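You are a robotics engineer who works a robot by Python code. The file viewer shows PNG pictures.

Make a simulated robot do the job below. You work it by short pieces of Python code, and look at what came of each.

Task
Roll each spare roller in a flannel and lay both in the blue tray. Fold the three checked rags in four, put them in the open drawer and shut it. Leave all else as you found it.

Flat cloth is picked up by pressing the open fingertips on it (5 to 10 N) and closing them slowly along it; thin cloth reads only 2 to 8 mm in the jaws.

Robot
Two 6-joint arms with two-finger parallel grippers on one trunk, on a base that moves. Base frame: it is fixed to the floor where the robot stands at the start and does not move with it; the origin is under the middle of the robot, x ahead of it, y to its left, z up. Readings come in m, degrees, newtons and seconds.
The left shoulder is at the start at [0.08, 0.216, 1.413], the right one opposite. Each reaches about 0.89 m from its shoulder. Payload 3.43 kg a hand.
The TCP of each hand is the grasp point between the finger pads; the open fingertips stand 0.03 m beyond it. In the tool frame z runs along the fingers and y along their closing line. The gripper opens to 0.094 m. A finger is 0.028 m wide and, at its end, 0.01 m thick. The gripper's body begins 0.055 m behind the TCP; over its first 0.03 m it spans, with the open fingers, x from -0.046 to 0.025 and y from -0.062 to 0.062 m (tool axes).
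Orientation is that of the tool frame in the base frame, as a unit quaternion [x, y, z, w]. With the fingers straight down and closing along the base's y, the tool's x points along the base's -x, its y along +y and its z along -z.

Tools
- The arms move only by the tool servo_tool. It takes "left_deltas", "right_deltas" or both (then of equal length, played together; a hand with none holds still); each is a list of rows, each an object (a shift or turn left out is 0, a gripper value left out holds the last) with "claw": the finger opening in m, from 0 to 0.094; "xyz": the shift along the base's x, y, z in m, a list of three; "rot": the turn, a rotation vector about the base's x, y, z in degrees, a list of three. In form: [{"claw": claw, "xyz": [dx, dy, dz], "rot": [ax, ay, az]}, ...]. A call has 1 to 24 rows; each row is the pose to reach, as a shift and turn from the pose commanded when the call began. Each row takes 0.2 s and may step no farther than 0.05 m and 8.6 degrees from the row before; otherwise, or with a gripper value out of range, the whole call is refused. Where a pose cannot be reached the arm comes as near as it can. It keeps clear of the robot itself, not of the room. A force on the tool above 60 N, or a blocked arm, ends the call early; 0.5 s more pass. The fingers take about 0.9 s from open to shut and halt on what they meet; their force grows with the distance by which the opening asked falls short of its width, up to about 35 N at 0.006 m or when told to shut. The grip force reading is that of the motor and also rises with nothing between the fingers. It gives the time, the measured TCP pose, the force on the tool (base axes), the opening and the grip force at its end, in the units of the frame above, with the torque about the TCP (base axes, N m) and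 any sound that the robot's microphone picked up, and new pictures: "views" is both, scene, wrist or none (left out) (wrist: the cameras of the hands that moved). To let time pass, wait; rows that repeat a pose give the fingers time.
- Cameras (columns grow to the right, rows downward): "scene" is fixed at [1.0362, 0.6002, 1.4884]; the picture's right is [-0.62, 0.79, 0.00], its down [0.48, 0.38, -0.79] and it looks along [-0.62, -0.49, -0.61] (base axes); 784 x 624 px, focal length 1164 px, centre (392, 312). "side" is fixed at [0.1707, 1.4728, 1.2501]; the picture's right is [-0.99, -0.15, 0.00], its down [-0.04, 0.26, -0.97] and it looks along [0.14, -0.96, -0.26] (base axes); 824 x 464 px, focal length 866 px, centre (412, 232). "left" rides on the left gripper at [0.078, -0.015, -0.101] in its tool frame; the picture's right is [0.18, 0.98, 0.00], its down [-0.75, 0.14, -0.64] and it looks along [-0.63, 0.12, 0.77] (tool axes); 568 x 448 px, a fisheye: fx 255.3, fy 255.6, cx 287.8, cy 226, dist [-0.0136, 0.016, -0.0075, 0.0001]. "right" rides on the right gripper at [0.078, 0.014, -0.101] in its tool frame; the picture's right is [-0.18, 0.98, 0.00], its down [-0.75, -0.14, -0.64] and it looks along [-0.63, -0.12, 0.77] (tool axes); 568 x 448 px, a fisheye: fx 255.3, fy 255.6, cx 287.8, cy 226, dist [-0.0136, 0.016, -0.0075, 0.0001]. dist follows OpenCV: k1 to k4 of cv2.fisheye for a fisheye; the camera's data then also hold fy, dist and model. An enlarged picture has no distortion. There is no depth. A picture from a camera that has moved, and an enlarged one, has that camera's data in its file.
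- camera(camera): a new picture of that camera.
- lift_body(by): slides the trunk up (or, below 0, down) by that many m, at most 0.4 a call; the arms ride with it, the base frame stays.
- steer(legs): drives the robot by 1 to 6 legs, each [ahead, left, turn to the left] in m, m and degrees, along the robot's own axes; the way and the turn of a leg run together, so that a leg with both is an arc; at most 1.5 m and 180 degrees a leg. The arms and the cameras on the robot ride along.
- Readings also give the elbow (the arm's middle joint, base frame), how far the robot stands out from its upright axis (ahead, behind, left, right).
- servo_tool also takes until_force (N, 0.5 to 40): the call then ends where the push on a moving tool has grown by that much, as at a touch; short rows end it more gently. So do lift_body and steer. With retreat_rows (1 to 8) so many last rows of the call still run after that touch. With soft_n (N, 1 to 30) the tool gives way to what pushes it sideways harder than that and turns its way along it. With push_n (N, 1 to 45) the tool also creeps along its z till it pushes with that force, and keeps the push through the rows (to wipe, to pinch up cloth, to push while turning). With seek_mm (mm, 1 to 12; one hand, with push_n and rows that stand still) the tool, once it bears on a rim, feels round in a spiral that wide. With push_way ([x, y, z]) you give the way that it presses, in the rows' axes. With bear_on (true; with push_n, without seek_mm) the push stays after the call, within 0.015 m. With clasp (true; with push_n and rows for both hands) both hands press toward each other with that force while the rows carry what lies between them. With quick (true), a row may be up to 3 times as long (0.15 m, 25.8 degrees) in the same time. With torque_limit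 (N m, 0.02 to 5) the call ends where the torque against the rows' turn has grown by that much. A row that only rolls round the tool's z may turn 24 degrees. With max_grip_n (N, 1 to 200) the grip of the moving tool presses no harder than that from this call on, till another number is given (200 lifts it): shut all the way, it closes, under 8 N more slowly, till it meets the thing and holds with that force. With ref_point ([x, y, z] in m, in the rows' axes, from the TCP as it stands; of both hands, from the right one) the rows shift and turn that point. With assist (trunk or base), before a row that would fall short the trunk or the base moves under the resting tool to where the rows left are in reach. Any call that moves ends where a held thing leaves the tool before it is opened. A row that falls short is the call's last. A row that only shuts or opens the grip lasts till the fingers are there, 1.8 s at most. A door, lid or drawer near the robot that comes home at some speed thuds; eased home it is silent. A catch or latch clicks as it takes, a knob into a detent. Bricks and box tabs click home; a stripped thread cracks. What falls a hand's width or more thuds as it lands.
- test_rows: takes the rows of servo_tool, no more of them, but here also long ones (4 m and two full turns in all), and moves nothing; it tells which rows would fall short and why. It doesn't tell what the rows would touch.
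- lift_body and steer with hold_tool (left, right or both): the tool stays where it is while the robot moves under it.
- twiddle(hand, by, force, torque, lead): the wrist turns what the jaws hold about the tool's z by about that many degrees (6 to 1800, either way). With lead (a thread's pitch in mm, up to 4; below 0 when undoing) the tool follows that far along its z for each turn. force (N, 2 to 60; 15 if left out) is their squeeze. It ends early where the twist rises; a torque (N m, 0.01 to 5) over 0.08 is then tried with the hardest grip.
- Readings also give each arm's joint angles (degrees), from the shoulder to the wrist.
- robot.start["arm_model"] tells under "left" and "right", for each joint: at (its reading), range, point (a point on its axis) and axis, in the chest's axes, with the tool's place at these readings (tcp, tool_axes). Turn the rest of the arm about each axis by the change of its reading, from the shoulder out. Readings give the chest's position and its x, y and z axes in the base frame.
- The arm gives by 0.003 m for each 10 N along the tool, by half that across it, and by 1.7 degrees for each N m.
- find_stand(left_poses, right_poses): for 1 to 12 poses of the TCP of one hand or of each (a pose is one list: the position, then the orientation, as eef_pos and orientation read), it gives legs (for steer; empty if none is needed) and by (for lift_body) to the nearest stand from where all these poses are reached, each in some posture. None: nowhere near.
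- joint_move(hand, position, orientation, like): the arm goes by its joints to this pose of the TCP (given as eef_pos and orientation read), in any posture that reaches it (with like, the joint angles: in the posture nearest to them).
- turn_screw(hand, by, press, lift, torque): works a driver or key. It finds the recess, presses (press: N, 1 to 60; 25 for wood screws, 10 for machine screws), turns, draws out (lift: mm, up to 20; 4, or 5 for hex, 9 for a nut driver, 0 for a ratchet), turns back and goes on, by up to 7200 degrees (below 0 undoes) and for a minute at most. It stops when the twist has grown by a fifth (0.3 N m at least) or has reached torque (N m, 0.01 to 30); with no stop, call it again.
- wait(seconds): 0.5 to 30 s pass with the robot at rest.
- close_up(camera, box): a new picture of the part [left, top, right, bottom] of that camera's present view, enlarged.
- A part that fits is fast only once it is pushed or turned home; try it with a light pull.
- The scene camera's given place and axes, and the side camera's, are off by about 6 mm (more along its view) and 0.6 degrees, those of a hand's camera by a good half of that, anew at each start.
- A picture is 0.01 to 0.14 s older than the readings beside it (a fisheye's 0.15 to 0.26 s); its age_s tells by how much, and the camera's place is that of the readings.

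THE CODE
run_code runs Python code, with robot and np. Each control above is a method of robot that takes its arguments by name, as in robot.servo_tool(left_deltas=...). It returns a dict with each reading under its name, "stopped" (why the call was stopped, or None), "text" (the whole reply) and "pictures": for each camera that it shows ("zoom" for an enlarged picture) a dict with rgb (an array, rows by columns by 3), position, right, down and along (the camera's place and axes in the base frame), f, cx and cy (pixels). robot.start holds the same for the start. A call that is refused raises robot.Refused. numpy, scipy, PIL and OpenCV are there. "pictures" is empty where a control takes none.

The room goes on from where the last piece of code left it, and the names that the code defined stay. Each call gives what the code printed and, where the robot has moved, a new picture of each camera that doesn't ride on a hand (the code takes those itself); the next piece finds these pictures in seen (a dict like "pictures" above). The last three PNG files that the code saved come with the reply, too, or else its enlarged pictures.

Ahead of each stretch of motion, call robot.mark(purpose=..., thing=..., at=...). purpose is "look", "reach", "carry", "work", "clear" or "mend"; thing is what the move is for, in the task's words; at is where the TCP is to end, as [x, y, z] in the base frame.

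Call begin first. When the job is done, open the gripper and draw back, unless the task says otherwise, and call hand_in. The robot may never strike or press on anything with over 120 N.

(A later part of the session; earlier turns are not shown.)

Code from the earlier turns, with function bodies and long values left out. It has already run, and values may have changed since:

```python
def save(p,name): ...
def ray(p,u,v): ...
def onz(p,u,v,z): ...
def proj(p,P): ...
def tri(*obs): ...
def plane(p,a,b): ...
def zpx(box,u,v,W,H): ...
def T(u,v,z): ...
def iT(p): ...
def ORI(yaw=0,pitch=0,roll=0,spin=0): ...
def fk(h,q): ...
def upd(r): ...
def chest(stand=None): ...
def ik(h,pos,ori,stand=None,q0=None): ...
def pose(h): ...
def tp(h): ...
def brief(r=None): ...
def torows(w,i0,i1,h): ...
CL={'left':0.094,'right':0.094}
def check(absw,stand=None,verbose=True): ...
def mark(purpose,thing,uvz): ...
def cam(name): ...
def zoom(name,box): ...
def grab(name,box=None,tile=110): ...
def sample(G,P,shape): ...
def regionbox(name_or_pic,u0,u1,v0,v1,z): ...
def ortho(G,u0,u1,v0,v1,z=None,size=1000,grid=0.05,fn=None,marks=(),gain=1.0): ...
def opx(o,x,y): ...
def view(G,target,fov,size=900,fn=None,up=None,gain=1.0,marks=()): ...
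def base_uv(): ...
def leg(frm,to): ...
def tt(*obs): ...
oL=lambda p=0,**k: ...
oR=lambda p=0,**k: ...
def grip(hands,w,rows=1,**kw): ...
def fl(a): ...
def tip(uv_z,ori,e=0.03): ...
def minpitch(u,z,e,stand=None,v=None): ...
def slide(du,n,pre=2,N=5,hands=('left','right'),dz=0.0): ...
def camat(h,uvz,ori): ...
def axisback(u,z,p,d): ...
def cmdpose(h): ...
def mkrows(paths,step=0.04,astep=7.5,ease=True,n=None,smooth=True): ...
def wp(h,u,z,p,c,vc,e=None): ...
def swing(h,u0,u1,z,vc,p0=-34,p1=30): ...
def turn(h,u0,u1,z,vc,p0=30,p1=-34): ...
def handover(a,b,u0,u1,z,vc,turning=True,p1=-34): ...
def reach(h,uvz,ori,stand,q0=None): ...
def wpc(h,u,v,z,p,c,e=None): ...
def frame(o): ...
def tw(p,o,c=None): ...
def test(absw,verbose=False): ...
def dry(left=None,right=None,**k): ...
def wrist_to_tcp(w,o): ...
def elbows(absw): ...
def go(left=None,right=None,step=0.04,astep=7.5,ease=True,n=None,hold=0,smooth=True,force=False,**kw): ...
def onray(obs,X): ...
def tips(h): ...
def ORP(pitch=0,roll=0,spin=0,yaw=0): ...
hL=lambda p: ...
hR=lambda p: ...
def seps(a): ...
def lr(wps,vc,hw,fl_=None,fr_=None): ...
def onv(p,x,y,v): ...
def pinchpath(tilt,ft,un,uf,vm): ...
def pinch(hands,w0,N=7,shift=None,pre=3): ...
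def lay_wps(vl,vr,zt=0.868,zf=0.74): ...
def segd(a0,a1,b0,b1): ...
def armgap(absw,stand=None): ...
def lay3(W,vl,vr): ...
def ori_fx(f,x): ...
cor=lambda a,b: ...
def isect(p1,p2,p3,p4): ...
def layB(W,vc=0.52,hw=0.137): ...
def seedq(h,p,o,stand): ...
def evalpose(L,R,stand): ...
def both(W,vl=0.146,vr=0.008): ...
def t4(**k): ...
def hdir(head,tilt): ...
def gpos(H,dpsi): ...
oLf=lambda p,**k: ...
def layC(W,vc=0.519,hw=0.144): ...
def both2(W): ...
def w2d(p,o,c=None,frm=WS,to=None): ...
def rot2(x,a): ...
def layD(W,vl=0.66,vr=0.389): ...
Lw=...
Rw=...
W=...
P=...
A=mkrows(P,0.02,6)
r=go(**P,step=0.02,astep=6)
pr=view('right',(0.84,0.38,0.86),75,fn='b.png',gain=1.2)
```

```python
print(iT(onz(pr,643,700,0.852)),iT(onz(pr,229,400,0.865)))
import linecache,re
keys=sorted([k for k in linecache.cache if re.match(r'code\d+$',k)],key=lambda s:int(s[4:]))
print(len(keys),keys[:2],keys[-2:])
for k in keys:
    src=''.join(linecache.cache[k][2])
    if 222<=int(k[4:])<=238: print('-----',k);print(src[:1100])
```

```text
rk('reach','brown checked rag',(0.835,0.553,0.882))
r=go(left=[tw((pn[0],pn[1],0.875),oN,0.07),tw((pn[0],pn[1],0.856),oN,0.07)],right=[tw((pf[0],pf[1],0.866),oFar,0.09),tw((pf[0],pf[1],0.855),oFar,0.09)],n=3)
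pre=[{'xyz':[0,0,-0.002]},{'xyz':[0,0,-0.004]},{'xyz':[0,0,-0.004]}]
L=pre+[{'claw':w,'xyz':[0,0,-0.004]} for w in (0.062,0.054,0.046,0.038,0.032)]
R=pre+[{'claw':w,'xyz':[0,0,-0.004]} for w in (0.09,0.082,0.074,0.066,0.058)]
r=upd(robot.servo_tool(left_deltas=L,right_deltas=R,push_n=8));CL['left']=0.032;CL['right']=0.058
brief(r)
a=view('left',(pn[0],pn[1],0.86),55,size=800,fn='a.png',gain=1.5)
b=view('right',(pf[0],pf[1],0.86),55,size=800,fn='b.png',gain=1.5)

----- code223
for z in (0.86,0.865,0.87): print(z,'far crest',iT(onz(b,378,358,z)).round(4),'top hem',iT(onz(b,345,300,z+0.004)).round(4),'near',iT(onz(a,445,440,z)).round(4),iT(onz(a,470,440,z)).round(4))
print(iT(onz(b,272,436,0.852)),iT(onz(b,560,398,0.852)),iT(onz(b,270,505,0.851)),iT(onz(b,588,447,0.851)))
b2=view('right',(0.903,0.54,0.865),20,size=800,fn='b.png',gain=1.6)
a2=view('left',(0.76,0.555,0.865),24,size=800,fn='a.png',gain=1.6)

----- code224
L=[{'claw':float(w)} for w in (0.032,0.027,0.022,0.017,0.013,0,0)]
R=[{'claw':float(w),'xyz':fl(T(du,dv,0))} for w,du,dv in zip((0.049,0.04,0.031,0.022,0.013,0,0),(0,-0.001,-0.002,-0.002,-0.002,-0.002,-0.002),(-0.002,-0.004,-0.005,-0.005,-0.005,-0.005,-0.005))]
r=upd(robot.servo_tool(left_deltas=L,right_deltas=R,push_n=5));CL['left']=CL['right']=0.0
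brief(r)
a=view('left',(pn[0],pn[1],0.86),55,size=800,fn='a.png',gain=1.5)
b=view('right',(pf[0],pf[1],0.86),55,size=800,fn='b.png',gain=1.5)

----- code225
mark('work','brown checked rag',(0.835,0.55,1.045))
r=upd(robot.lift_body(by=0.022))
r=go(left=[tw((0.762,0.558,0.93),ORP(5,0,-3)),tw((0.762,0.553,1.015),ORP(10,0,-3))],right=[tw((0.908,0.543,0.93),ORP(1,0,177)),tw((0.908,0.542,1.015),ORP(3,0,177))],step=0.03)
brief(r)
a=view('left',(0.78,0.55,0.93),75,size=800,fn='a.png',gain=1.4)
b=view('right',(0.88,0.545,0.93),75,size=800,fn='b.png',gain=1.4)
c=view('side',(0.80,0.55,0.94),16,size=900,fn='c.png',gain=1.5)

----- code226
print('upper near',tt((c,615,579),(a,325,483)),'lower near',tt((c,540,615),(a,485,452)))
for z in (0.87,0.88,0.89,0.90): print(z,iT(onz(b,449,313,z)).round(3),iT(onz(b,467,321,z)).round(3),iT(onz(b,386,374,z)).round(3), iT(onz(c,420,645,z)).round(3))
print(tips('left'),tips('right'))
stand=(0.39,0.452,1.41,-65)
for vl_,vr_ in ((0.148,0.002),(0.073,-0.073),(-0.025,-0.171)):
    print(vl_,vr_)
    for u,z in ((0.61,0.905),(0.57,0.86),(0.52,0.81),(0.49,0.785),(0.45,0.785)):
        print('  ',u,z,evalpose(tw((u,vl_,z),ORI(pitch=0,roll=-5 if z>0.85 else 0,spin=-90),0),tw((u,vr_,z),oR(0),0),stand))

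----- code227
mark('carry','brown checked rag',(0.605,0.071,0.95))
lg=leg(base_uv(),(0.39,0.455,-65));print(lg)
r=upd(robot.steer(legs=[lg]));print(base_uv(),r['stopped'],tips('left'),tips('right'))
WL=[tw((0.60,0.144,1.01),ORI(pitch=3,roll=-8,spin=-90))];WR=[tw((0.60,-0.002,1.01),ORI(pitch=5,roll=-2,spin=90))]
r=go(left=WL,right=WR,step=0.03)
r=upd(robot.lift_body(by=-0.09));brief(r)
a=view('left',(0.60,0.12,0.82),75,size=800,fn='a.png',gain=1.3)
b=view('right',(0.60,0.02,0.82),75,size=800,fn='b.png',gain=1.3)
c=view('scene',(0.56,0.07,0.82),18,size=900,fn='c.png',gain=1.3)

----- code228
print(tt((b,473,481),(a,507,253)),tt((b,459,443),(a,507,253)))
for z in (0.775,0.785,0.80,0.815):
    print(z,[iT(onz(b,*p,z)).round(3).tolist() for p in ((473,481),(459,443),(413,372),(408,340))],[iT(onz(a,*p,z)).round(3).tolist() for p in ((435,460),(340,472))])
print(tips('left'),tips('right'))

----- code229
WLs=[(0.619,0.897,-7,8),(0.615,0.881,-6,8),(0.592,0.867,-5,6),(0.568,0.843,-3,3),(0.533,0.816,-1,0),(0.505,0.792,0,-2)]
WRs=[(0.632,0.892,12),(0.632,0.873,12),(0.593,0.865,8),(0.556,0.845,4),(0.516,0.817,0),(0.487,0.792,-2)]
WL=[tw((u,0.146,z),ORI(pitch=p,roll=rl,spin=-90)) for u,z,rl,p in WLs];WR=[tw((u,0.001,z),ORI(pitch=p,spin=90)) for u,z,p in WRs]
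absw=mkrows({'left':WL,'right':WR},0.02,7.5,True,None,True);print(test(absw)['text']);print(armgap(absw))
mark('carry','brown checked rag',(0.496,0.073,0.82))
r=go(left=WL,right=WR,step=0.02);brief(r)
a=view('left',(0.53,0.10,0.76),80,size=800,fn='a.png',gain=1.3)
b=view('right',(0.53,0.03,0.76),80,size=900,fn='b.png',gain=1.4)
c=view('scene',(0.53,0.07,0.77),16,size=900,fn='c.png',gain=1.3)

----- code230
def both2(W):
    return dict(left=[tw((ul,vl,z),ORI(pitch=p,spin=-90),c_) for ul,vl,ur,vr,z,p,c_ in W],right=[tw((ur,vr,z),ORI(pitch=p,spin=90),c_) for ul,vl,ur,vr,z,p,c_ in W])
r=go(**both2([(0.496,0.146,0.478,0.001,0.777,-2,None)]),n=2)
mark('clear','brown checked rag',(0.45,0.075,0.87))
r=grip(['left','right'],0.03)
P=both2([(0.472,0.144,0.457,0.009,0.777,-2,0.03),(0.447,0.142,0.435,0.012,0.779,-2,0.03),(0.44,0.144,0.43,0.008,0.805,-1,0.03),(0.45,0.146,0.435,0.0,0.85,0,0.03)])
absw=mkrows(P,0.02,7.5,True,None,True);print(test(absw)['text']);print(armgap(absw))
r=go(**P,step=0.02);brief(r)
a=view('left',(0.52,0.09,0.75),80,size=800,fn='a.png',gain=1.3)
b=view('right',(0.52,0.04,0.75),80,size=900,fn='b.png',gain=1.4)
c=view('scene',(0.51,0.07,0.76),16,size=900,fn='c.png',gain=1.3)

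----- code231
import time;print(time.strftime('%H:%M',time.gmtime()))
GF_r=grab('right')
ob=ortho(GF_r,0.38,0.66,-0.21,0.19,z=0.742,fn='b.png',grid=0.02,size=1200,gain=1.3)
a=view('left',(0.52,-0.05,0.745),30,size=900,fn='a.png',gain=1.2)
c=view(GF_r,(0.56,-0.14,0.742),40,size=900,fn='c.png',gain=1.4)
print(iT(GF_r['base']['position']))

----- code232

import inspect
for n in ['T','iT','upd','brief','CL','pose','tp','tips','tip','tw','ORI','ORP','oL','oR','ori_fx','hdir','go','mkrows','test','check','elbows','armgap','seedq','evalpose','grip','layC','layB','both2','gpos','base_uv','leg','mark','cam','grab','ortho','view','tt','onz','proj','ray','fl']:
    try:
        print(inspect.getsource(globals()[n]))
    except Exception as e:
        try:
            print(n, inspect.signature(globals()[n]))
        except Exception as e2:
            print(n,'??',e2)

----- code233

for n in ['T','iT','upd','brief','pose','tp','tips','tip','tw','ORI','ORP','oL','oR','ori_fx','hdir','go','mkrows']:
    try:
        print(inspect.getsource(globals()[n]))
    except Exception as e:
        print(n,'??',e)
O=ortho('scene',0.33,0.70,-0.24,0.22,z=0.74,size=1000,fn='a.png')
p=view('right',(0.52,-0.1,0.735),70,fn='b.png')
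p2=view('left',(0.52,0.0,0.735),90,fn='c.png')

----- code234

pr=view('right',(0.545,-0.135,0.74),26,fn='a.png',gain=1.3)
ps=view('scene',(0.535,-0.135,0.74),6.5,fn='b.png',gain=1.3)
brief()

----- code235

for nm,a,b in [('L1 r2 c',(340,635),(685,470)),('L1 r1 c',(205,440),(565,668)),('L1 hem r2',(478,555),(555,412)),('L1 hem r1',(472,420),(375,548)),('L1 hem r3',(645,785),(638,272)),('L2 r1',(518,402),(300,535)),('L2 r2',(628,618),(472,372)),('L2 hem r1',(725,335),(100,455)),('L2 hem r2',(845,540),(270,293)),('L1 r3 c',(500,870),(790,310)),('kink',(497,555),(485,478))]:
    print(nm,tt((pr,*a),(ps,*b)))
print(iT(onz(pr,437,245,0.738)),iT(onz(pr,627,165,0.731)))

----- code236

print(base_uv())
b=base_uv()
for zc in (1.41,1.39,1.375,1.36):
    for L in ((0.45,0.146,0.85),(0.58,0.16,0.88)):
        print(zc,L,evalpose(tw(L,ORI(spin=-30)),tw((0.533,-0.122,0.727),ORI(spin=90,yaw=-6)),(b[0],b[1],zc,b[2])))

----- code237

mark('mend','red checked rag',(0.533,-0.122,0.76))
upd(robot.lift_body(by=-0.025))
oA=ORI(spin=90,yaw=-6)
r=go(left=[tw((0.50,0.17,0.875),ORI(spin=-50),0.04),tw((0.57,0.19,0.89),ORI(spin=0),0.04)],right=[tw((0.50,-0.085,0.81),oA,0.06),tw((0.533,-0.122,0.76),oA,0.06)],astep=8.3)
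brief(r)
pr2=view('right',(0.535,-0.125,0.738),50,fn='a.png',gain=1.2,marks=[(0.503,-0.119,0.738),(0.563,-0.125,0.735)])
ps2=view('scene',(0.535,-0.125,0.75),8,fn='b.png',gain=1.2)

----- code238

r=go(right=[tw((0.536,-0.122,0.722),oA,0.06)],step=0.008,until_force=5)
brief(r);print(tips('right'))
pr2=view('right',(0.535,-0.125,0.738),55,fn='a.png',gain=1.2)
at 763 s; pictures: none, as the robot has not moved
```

```python
print(iT(onz(pr,643,700,0.852)),iT(onz(pr,229,400,0.865)))
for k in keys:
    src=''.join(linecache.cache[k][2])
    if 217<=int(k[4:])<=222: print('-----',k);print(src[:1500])
```

```text
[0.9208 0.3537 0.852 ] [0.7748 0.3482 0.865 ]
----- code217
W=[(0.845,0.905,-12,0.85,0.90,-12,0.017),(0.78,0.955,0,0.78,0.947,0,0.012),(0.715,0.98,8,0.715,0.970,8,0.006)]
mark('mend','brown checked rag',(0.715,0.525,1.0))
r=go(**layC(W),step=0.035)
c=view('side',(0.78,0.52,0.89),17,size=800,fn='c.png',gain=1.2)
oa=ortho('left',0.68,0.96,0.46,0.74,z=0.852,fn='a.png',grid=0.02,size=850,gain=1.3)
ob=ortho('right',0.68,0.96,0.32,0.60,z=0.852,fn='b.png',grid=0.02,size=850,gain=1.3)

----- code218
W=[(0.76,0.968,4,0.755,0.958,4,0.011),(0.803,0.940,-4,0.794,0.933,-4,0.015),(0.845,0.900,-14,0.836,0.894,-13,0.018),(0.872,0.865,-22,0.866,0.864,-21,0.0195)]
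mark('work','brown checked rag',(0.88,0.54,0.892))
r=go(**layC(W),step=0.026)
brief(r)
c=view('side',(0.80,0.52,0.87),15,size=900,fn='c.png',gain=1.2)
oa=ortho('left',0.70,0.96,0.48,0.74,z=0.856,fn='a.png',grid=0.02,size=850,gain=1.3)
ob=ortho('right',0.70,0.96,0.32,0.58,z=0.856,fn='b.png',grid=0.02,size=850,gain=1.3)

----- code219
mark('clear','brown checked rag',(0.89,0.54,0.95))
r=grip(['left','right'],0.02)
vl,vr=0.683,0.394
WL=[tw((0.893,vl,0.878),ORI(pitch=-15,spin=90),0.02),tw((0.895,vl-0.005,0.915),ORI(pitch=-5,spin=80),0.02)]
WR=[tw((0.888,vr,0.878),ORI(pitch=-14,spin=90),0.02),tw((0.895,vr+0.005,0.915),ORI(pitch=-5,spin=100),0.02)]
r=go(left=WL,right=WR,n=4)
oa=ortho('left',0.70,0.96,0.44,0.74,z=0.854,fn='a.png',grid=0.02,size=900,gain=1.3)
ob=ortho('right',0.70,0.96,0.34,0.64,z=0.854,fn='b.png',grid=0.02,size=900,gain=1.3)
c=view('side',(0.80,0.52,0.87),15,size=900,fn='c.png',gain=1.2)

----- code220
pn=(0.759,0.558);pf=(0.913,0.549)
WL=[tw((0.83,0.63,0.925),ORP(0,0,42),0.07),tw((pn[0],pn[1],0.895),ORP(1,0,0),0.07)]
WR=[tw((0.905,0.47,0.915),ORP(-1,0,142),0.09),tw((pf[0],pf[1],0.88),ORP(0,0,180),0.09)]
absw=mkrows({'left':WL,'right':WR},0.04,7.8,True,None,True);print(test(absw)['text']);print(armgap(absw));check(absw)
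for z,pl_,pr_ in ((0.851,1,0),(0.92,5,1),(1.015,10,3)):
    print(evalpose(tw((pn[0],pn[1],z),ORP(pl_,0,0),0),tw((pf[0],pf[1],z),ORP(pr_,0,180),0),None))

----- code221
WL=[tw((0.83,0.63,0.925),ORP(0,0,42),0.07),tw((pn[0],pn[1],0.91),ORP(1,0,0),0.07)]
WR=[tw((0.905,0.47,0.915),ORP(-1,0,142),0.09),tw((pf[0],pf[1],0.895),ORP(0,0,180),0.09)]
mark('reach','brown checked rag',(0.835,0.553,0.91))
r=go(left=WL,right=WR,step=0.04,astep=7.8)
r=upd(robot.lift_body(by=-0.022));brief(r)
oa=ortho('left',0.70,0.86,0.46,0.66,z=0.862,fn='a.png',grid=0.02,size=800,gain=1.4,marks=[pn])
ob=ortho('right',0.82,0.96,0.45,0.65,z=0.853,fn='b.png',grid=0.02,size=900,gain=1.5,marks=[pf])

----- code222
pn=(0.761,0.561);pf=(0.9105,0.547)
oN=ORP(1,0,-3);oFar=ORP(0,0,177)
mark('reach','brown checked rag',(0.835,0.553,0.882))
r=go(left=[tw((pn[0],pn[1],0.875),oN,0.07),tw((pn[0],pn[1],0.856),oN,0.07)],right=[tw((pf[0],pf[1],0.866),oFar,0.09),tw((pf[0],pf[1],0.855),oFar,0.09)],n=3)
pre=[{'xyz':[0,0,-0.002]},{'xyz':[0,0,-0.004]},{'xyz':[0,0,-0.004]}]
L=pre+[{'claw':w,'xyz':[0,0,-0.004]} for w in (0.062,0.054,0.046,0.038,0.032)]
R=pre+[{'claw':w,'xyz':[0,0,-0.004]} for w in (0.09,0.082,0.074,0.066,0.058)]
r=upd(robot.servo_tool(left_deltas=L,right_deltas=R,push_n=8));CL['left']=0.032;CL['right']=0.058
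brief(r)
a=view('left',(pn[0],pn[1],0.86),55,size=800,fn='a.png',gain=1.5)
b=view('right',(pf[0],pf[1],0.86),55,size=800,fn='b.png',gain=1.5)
at 763 s; pictures: none, as the robot has not moved
```

```python
mark('mend','red checked rag',(0.84,0.524,0.90))
r=grip(['left','right'],0.02)
pn=(0.764,0.524);pf=(0.915,0.524)
WL=[tw((0.893,0.661,0.878),ORI(pitch=-15,spin=90),0.02),tw((0.893,0.655,0.915),ORI(pitch=-5,spin=80),0.02),tw((0.83,0.60,0.925),ORP(0,0,42),0.07),tw((pn[0],pn[1],0.91),ORP(1,0,0),0.07)]
WR=[tw((0.904,0.368,0.878),ORI(pitch=-13,spin=90),0.02),tw((0.905,0.373,0.915),ORI(pitch=-4,spin=100),0.02),tw((0.91,0.445,0.915),ORP(-1,0,142),0.09),tw((pf[0],pf[1],0.895),ORP(0,0,180),0.09)]
A=mkrows({'left':WL,'right':WR},0.03,7.8);print(test(A)['text']);print(armgap(A));check(A)
r=go(left=WL,right=WR,step=0.03,astep=7.8)
r=upd(robot.lift_body(by=-0.022));brief(r)
oa=ortho('left',0.70,0.94,0.33,0.70,z=0.86,fn='a.png',grid=0.02,size=1100,gain=1.3,marks=[pn])
ob=ortho('right',0.80,0.96,0.33,0.70,z=0.853,fn='b.png',grid=0.02,size=1200,gain=1.4,marks=[pf])
```

```text
every row is in reach
[0.293, 0.293, 0.29, 0.283, 0.272, 0.254, 0.232, 0.21, 0.191, 0.173, 0.157, 0.14, 0.123, 0.108, 0.093, 0.086]
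left rows 15 maxerr 0.0 bad [] qmin [ -25.9   -4.5    0.    52.3   -0.4 -100.9   25.7] qmax [ -0.8  25.4   0.  102.8   0.2 -97.4  90.6] maxdq 12.2
right rows 15 maxerr 0.0 bad [] qmin [ -32.6   19.7    0.    44.3    0.   -97.  -147.2] qmax [-14.8  32.4   0.   73.    4.8 -81.5 -75.3] maxdq 12.9
left uvz [0.7634 0.5242 0.9186] z [ 0.02 -0.   -1.  ] y [-0.  1. -0.] open 0.0699 grip 0.1 F [-2.2  0.7  0. ] q [-25.9, -4.6, 0.0, 102.9, -0.4, -97.4, 25.7]
right uvz [0.9143 0.5243 0.9035] z [-0. -0. -1.] y [-0. -1.  0.] open 0.0899 grip 0.1 F [ 0.6  0.7 -1.1] q [-32.7, 32.2, 0.0, 49.3, -0.1, -81.6, -147.0]
chest [0.3856 0.4504 1.4784] head 16.3 t 768.1
at 768 s; pictures: scene, side, a.png, b.png
```

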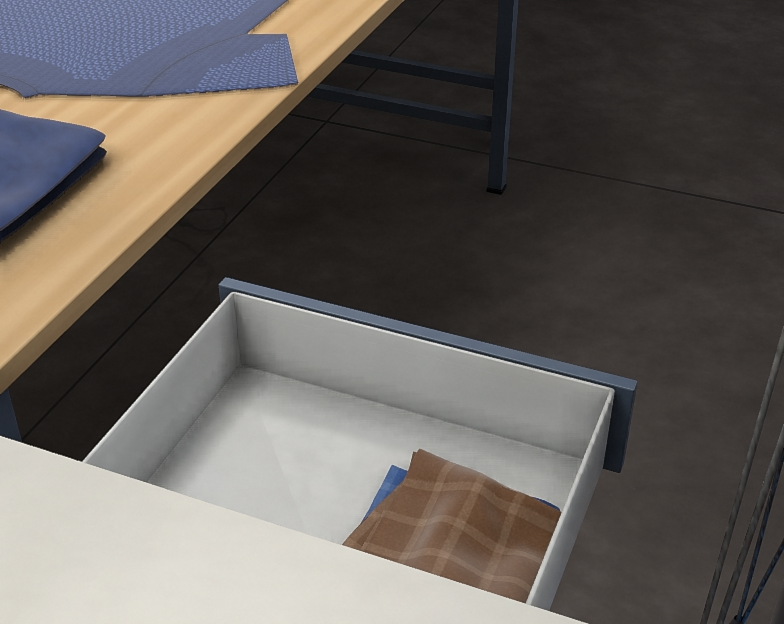

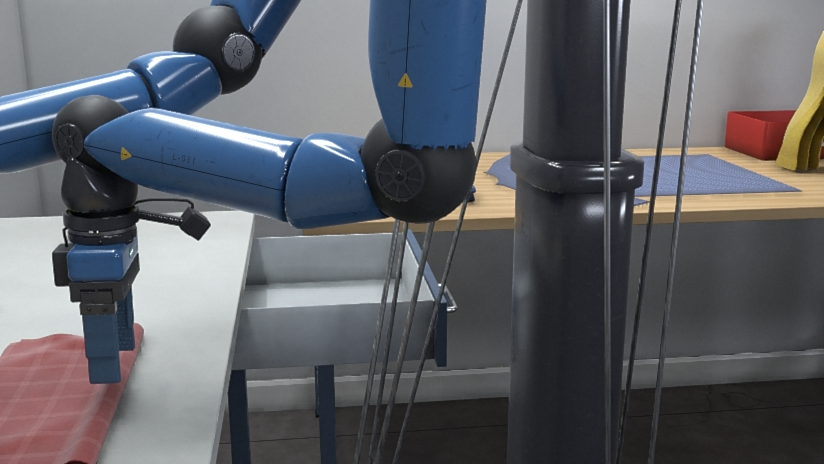

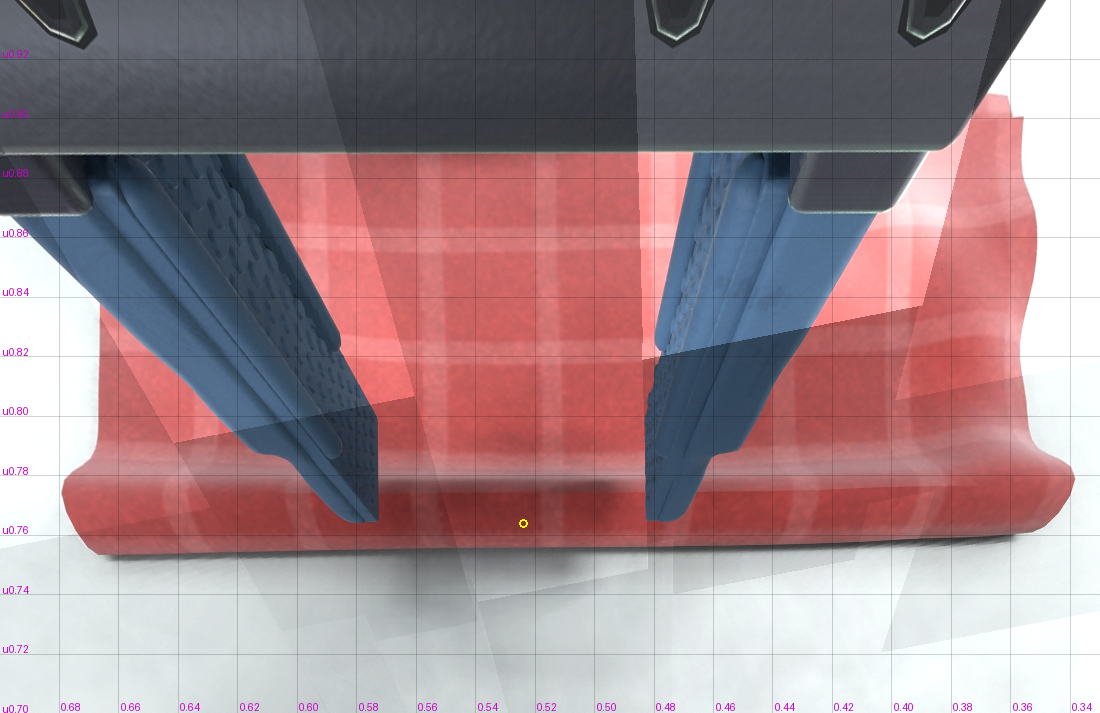

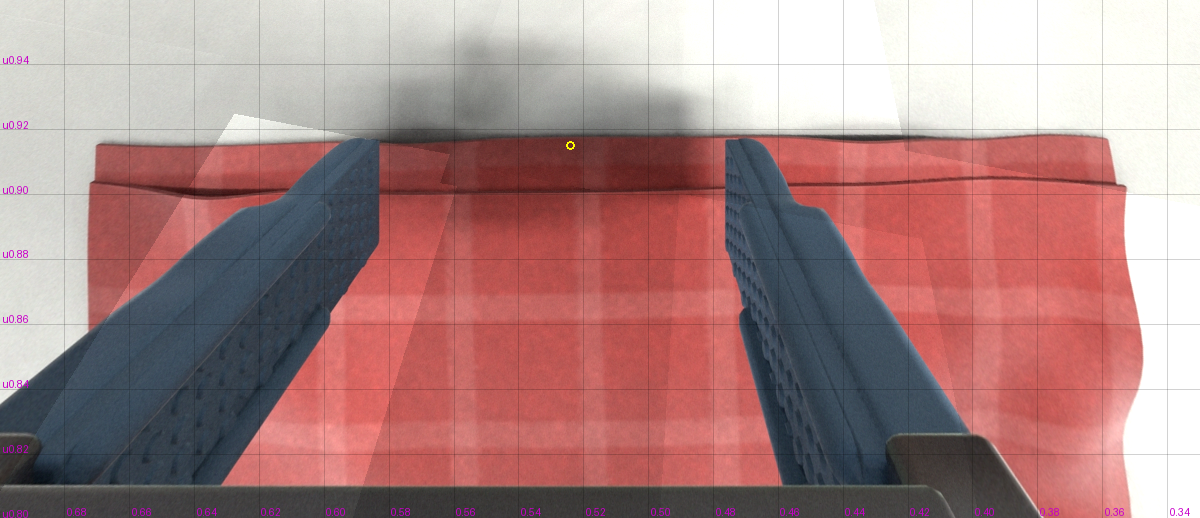

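```python
pn=(0.766,0.525);pf=(0.916,0.525)
oN=ORP(1,0,0);oFar=ORP(0,0,180)
mark('mend','red checked rag',(0.84,0.525,0.882))
r=go(left=[tw((pn[0],pn[1],0.872),oN,0.07),tw((pn[0],pn[1],0.856),oN,0.07)],right=[tw((pf[0],pf[1],0.864),oFar,0.09),tw((pf[0],pf[1],0.855),oFar,0.09)],n=3)
pre=[{'xyz':[0,0,-0.002]},{'xyz':[0,0,-0.004]},{'xyz':[0,0,-0.004]}]
L=pre+[{'claw':w,'xyz':[0,0,-0.004]} for w in (0.062,0.054,0.046,0.038,0.032)]
R=pre+[{'claw':w,'xyz':[0,0,-0.004]} for w in (0.09,0.082,0.074,0.066,0.058)]
r=upd(robot.servo_tool(left_deltas=L,right_deltas=R,push_n=8));CL['left']=0.032;CL['right']=0.058
brief(r)
a=view('left',(pn[0],pn[1],0.86),55,size=800,fn='a.png',gain=1.5)
b=view('right',(pf[0],pf[1],0.86),55,size=800,fn='b.png',gain=1.5)
```

```text
left uvz [0.7653 0.5243 0.8817] z [ 0.03  0.   -1.  ] y [-0.  1.  0.] open 0.0319 grip 0.2 F [ 0.5 -0.5  6.5] q [-25.8, -4.3, 0.0, 95.9, -0.6, -90.2, 25.6]
right uvz [0.9167 0.5254 0.8823] z [ 0. -0. -1.] y [-0. -1.  0.] open 0.0563 grip 1.3 F [1.4 0.3 9. ] q [-32.6, 35.2, 0.0, 40.0, 0.0, -75.2, -147.0]
chest [0.3838 0.4502 1.4785] head 16.3 t 778.1
  > left joints allow a turn about the tool's z of: [190.0, -140.0]
  > right joints allow a turn about the tool's z of: [320.0, -20.0]
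at 778 s; pictures: scene, side, a.png, b.png
```

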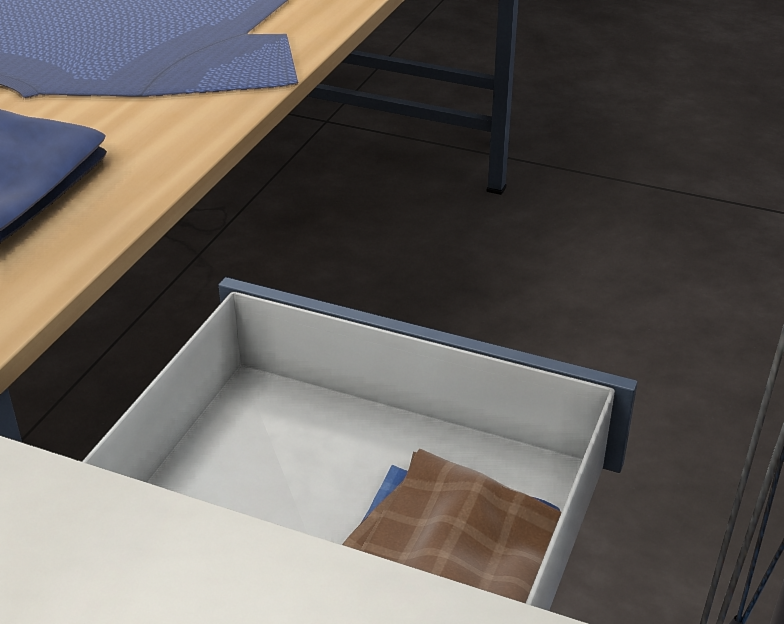

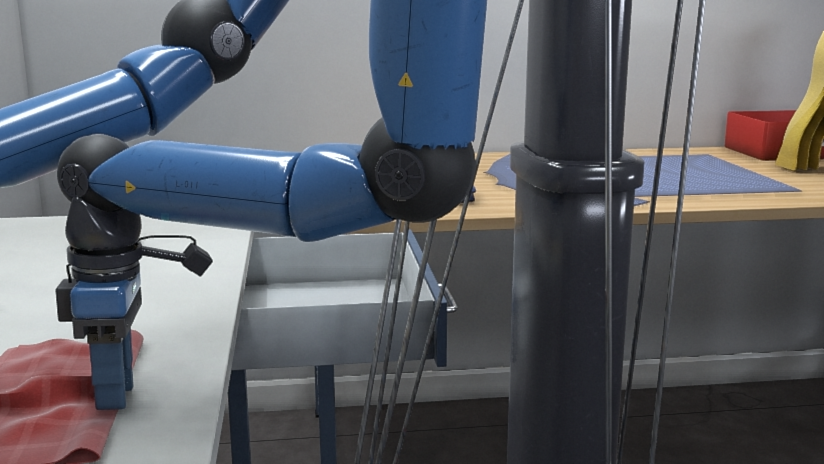

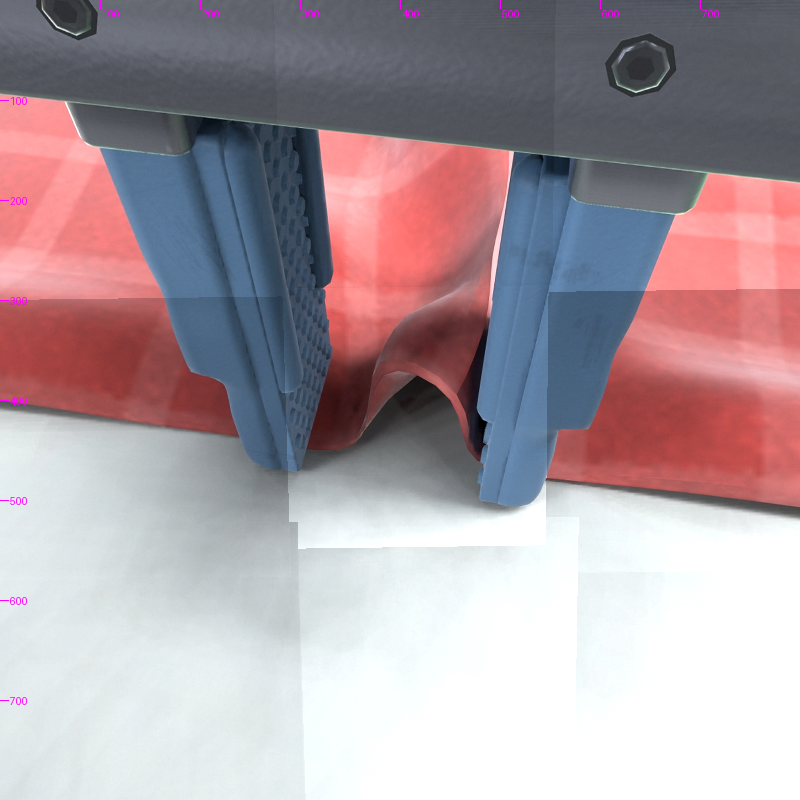

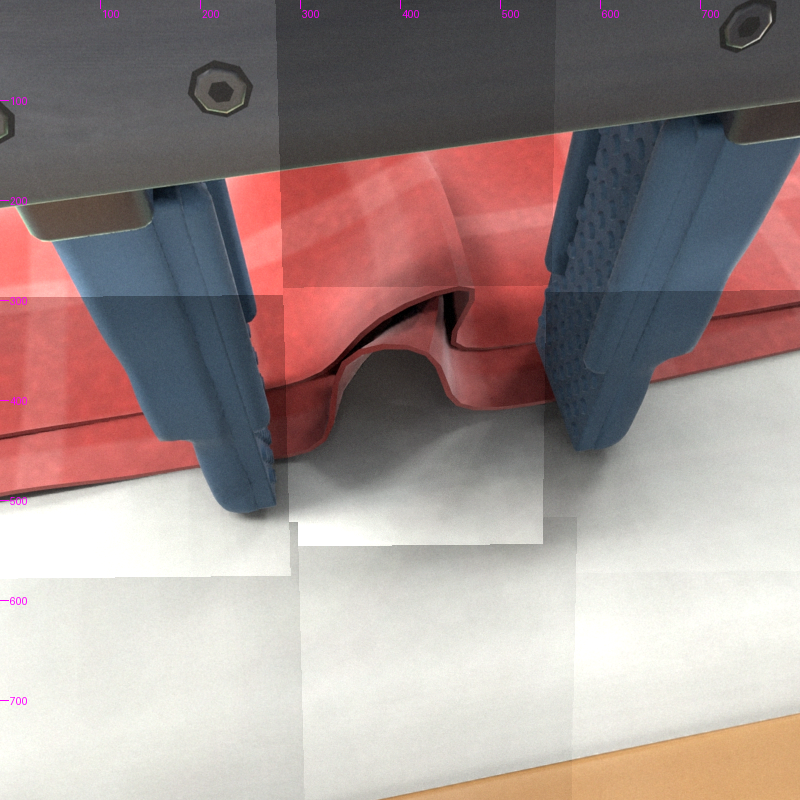

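```python
L=[{'claw':float(w)} for w in (0.032,0.027,0.022,0.017,0.013,0,0)]
R=[{'claw':float(w),'xyz':fl(T(du,0,0))} for w,du in zip((0.049,0.04,0.031,0.022,0.013,0,0),(0,-0.001,-0.002,-0.003,-0.003,-0.003,-0.003))]
r=upd(robot.servo_tool(left_deltas=L,right_deltas=R,push_n=5));CL['left']=CL['right']=0.0
brief(r)
a=view('left',(pn[0],pn[1],0.86),55,size=800,fn='a.png',gain=1.5)
b=view('right',(pf[0],pf[1],0.86),55,size=800,fn='b.png',gain=1.5)
```

```text
STOPPED: stopped in row 5 (left hand): the held thing left the tool; the commanded pose is now the measured one
left uvz [0.7667 0.5244 0.8821] z [ 0.03 -0.   -1.  ] y [ 0.  1. -0.] open 0.0119 grip 0.8 F [-0.8 -0.9  0.5] q [-25.7, -4.3, 0.0, 96.1, -0.5, -90.4, 25.4]
right uvz [0.915  0.5257 0.883 ] z [ 0.  0. -1.] y [-0. -1. -0.] open 0.0093 grip 0.4 F [ 0.1  0.5 -0.2] q [-32.7, 34.2, 0.0, 42.2, 0.0, -76.2, -146.9]
chest [0.3858 0.4507 1.4783] head 16.3 t 780.5
  > left joints allow a turn about the tool's z of: [190.0, -140.0]
  > right joints allow a turn about the tool's z of: [320.0, -20.0]
  > stopped in row 5 (left hand): the held thing left the tool; the commanded pose is now the measured one
at 780 s; pictures: scene, side, a.png, b.png
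```

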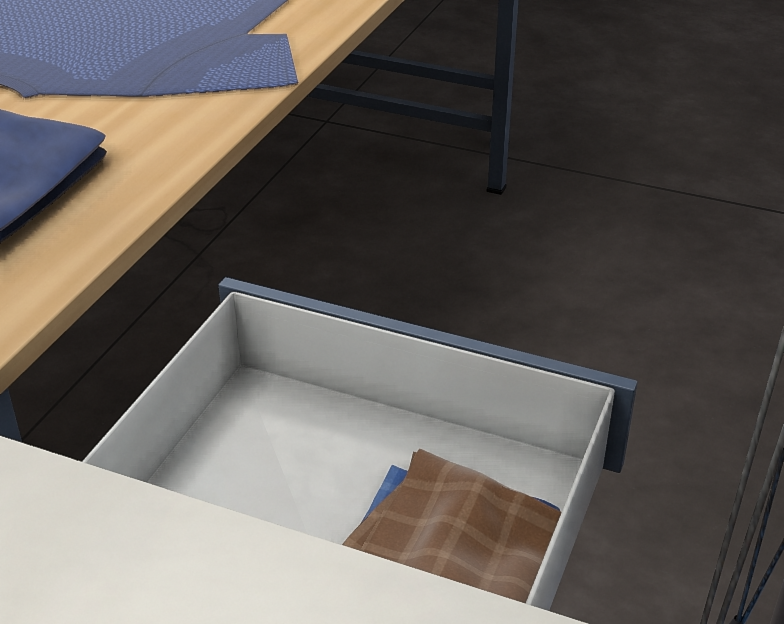

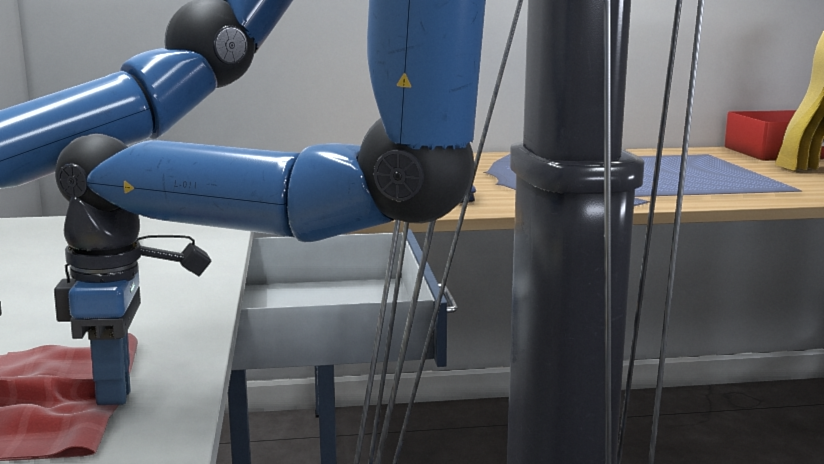

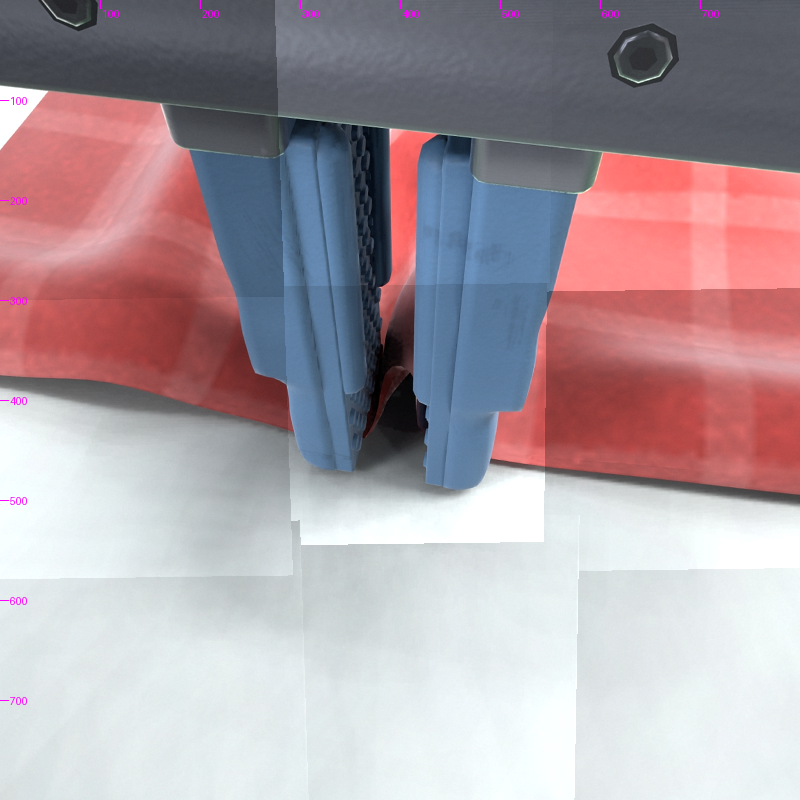

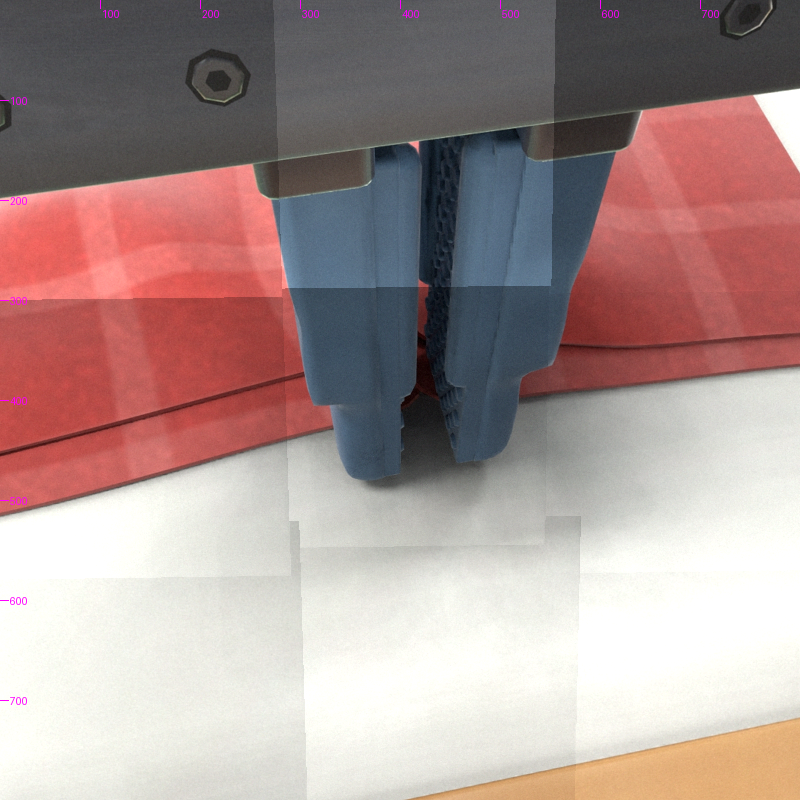

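```python
CL['left']=0.012;CL['right']=0.0093
a2=view('left',(0.766,0.525,0.862),22,size=800,fn='a.png',gain=2.2)
b2=view('right',(0.908,0.525,0.862),22,size=800,fn='b.png',gain=2.2)
c=view('side',(0.82,0.53,0.865),10,size=900,fn='c.png',gain=1.2)
for z in (0.852,0.86,0.87): print(z,iT(onz(b,420,385,z)),iT(onz(b,402,402,z)),iT(onz(a,402,370,z)),iT(onz(a,368,435,z)))
```

```text
0.852 [0.9083 0.5308 0.852 ] [0.9116 0.5263 0.852 ] [0.7787 0.5268 0.852 ] [0.7621 0.5307 0.852 ]
0.86 [0.9134 0.5295 0.86  ] [0.9165 0.5253 0.86  ] [0.773  0.5258 0.86  ] [0.7574 0.5295 0.86  ]
0.87 [0.9198 0.5279 0.87  ] [0.9226 0.524  0.87  ] [0.7658 0.5246 0.87  ] [0.7515 0.5279 0.87  ]
at 780 s; pictures: a.png, b.png, c.png
```

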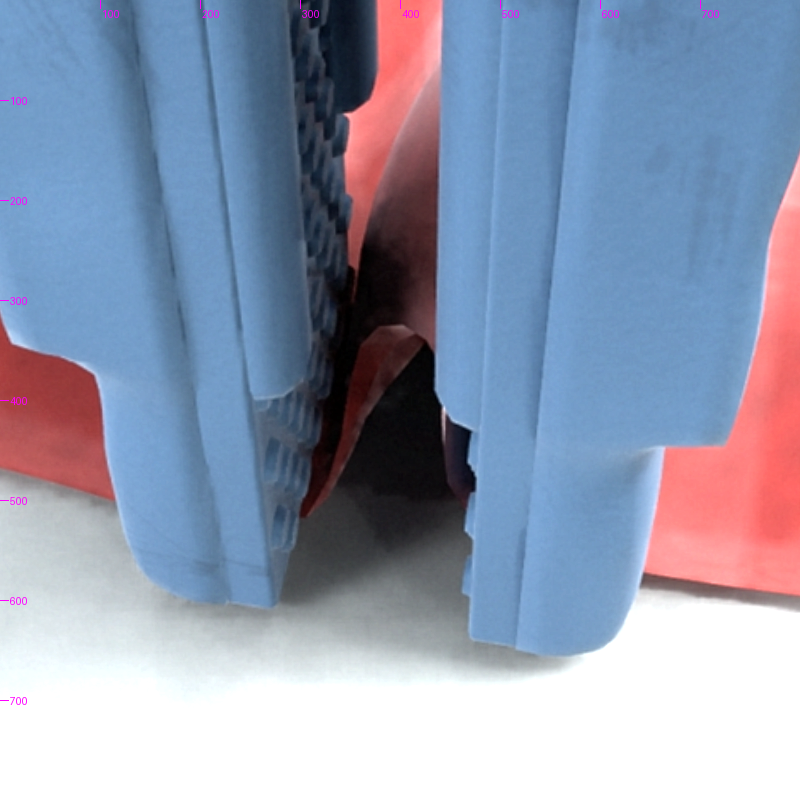

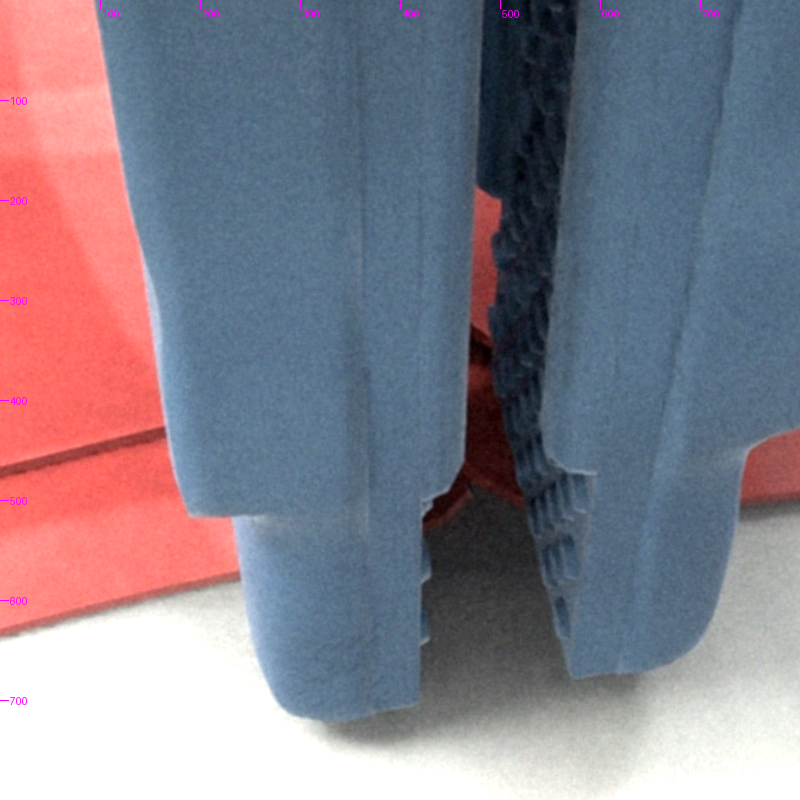

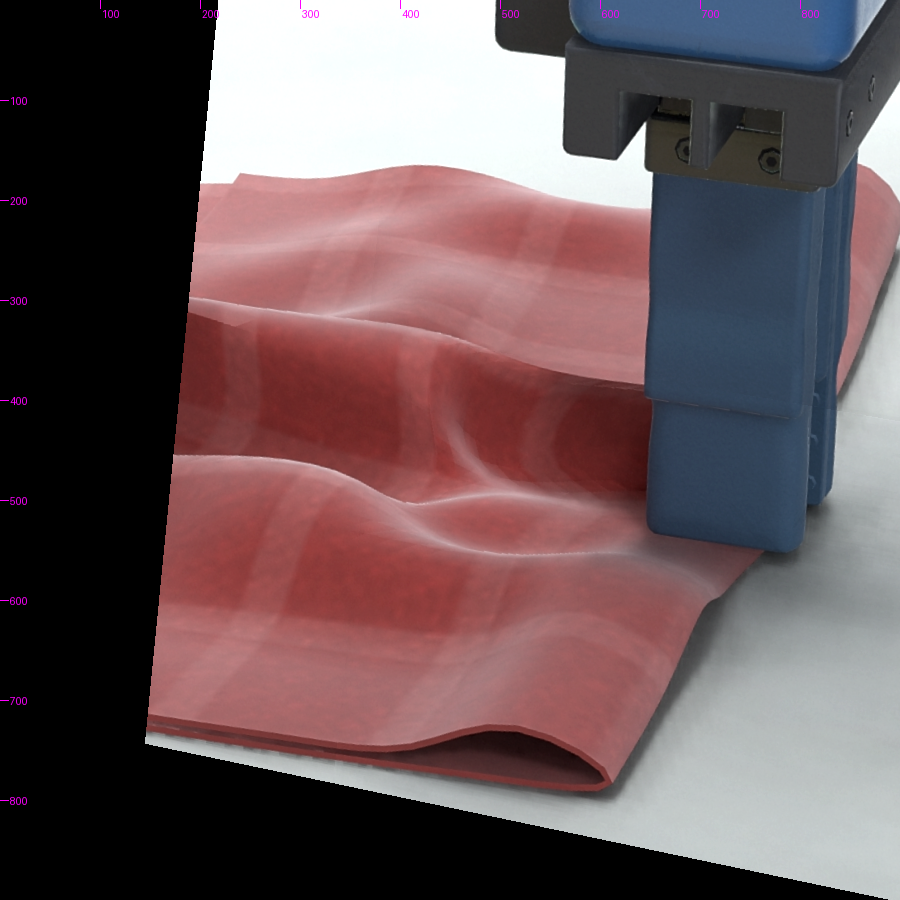

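```python
r=grip(['left','right'],0.0,rows=2)
brief(r)
r=upd(robot.lift_body(by=0.022));brief(r)
a=view('left',(pn[0],pn[1],0.875),55,size=800,fn='a.png',gain=1.5)
b=view('right',(pf[0],pf[1],0.875),55,size=800,fn='b.png',gain=1.5)
c=view('side',(0.82,0.53,0.875),10,size=900,fn='c.png',gain=1.2)
```

```text
left uvz [0.7661 0.5237 0.8821] z [ 0.03 -0.   -1.  ] y [ 0.  1. -0.] open 0.0032 grip 35.1 F [1.1 0.3 2. ] q [-25.9, -4.4, 0.0, 96.2, -0.7, -90.0, 25.4]
right uvz [0.9147 0.5257 0.8832] z [ 0.  0. -1.] y [-0. -1. -0.] open 0.0026 grip 14.0 F [-0.4  0.5  1.6] q [-32.7, 34.3, 0.0, 41.9, 0.1, -76.1, -146.9]
chest [0.3852 0.4504 1.4784] head 16.3 t 785.9
  > left joints allow a turn about the tool's z of: [190.0, -140.0]
  > right joints allow a turn about the tool's z of: [320.0, -20.0]
left uvz [0.7665 0.525  0.9031] z [ 0.03 -0.   -1.  ] y [ 0.  1. -0.] open 0.0032 grip 35.1 F [-0.9 -0.4 -1.3] q [-25.7, -4.4, 0.0, 96.0, -0.6, -90.1, 25.2]
right uvz [0.9145 0.5255 0.9043] z [ 0.  0. -1.] y [-0. -1. -0.] open 0.0026 grip 13.6 F [ 0.7  1.  -2.4] q [-32.8, 34.1, 0.0, 42.2, 0.0, -76.1, -146.9]
chest [0.3858 0.4505 1.5003] head 16.3 t 786.8
at 787 s; pictures: scene, side, a.png, b.png, c.png
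```

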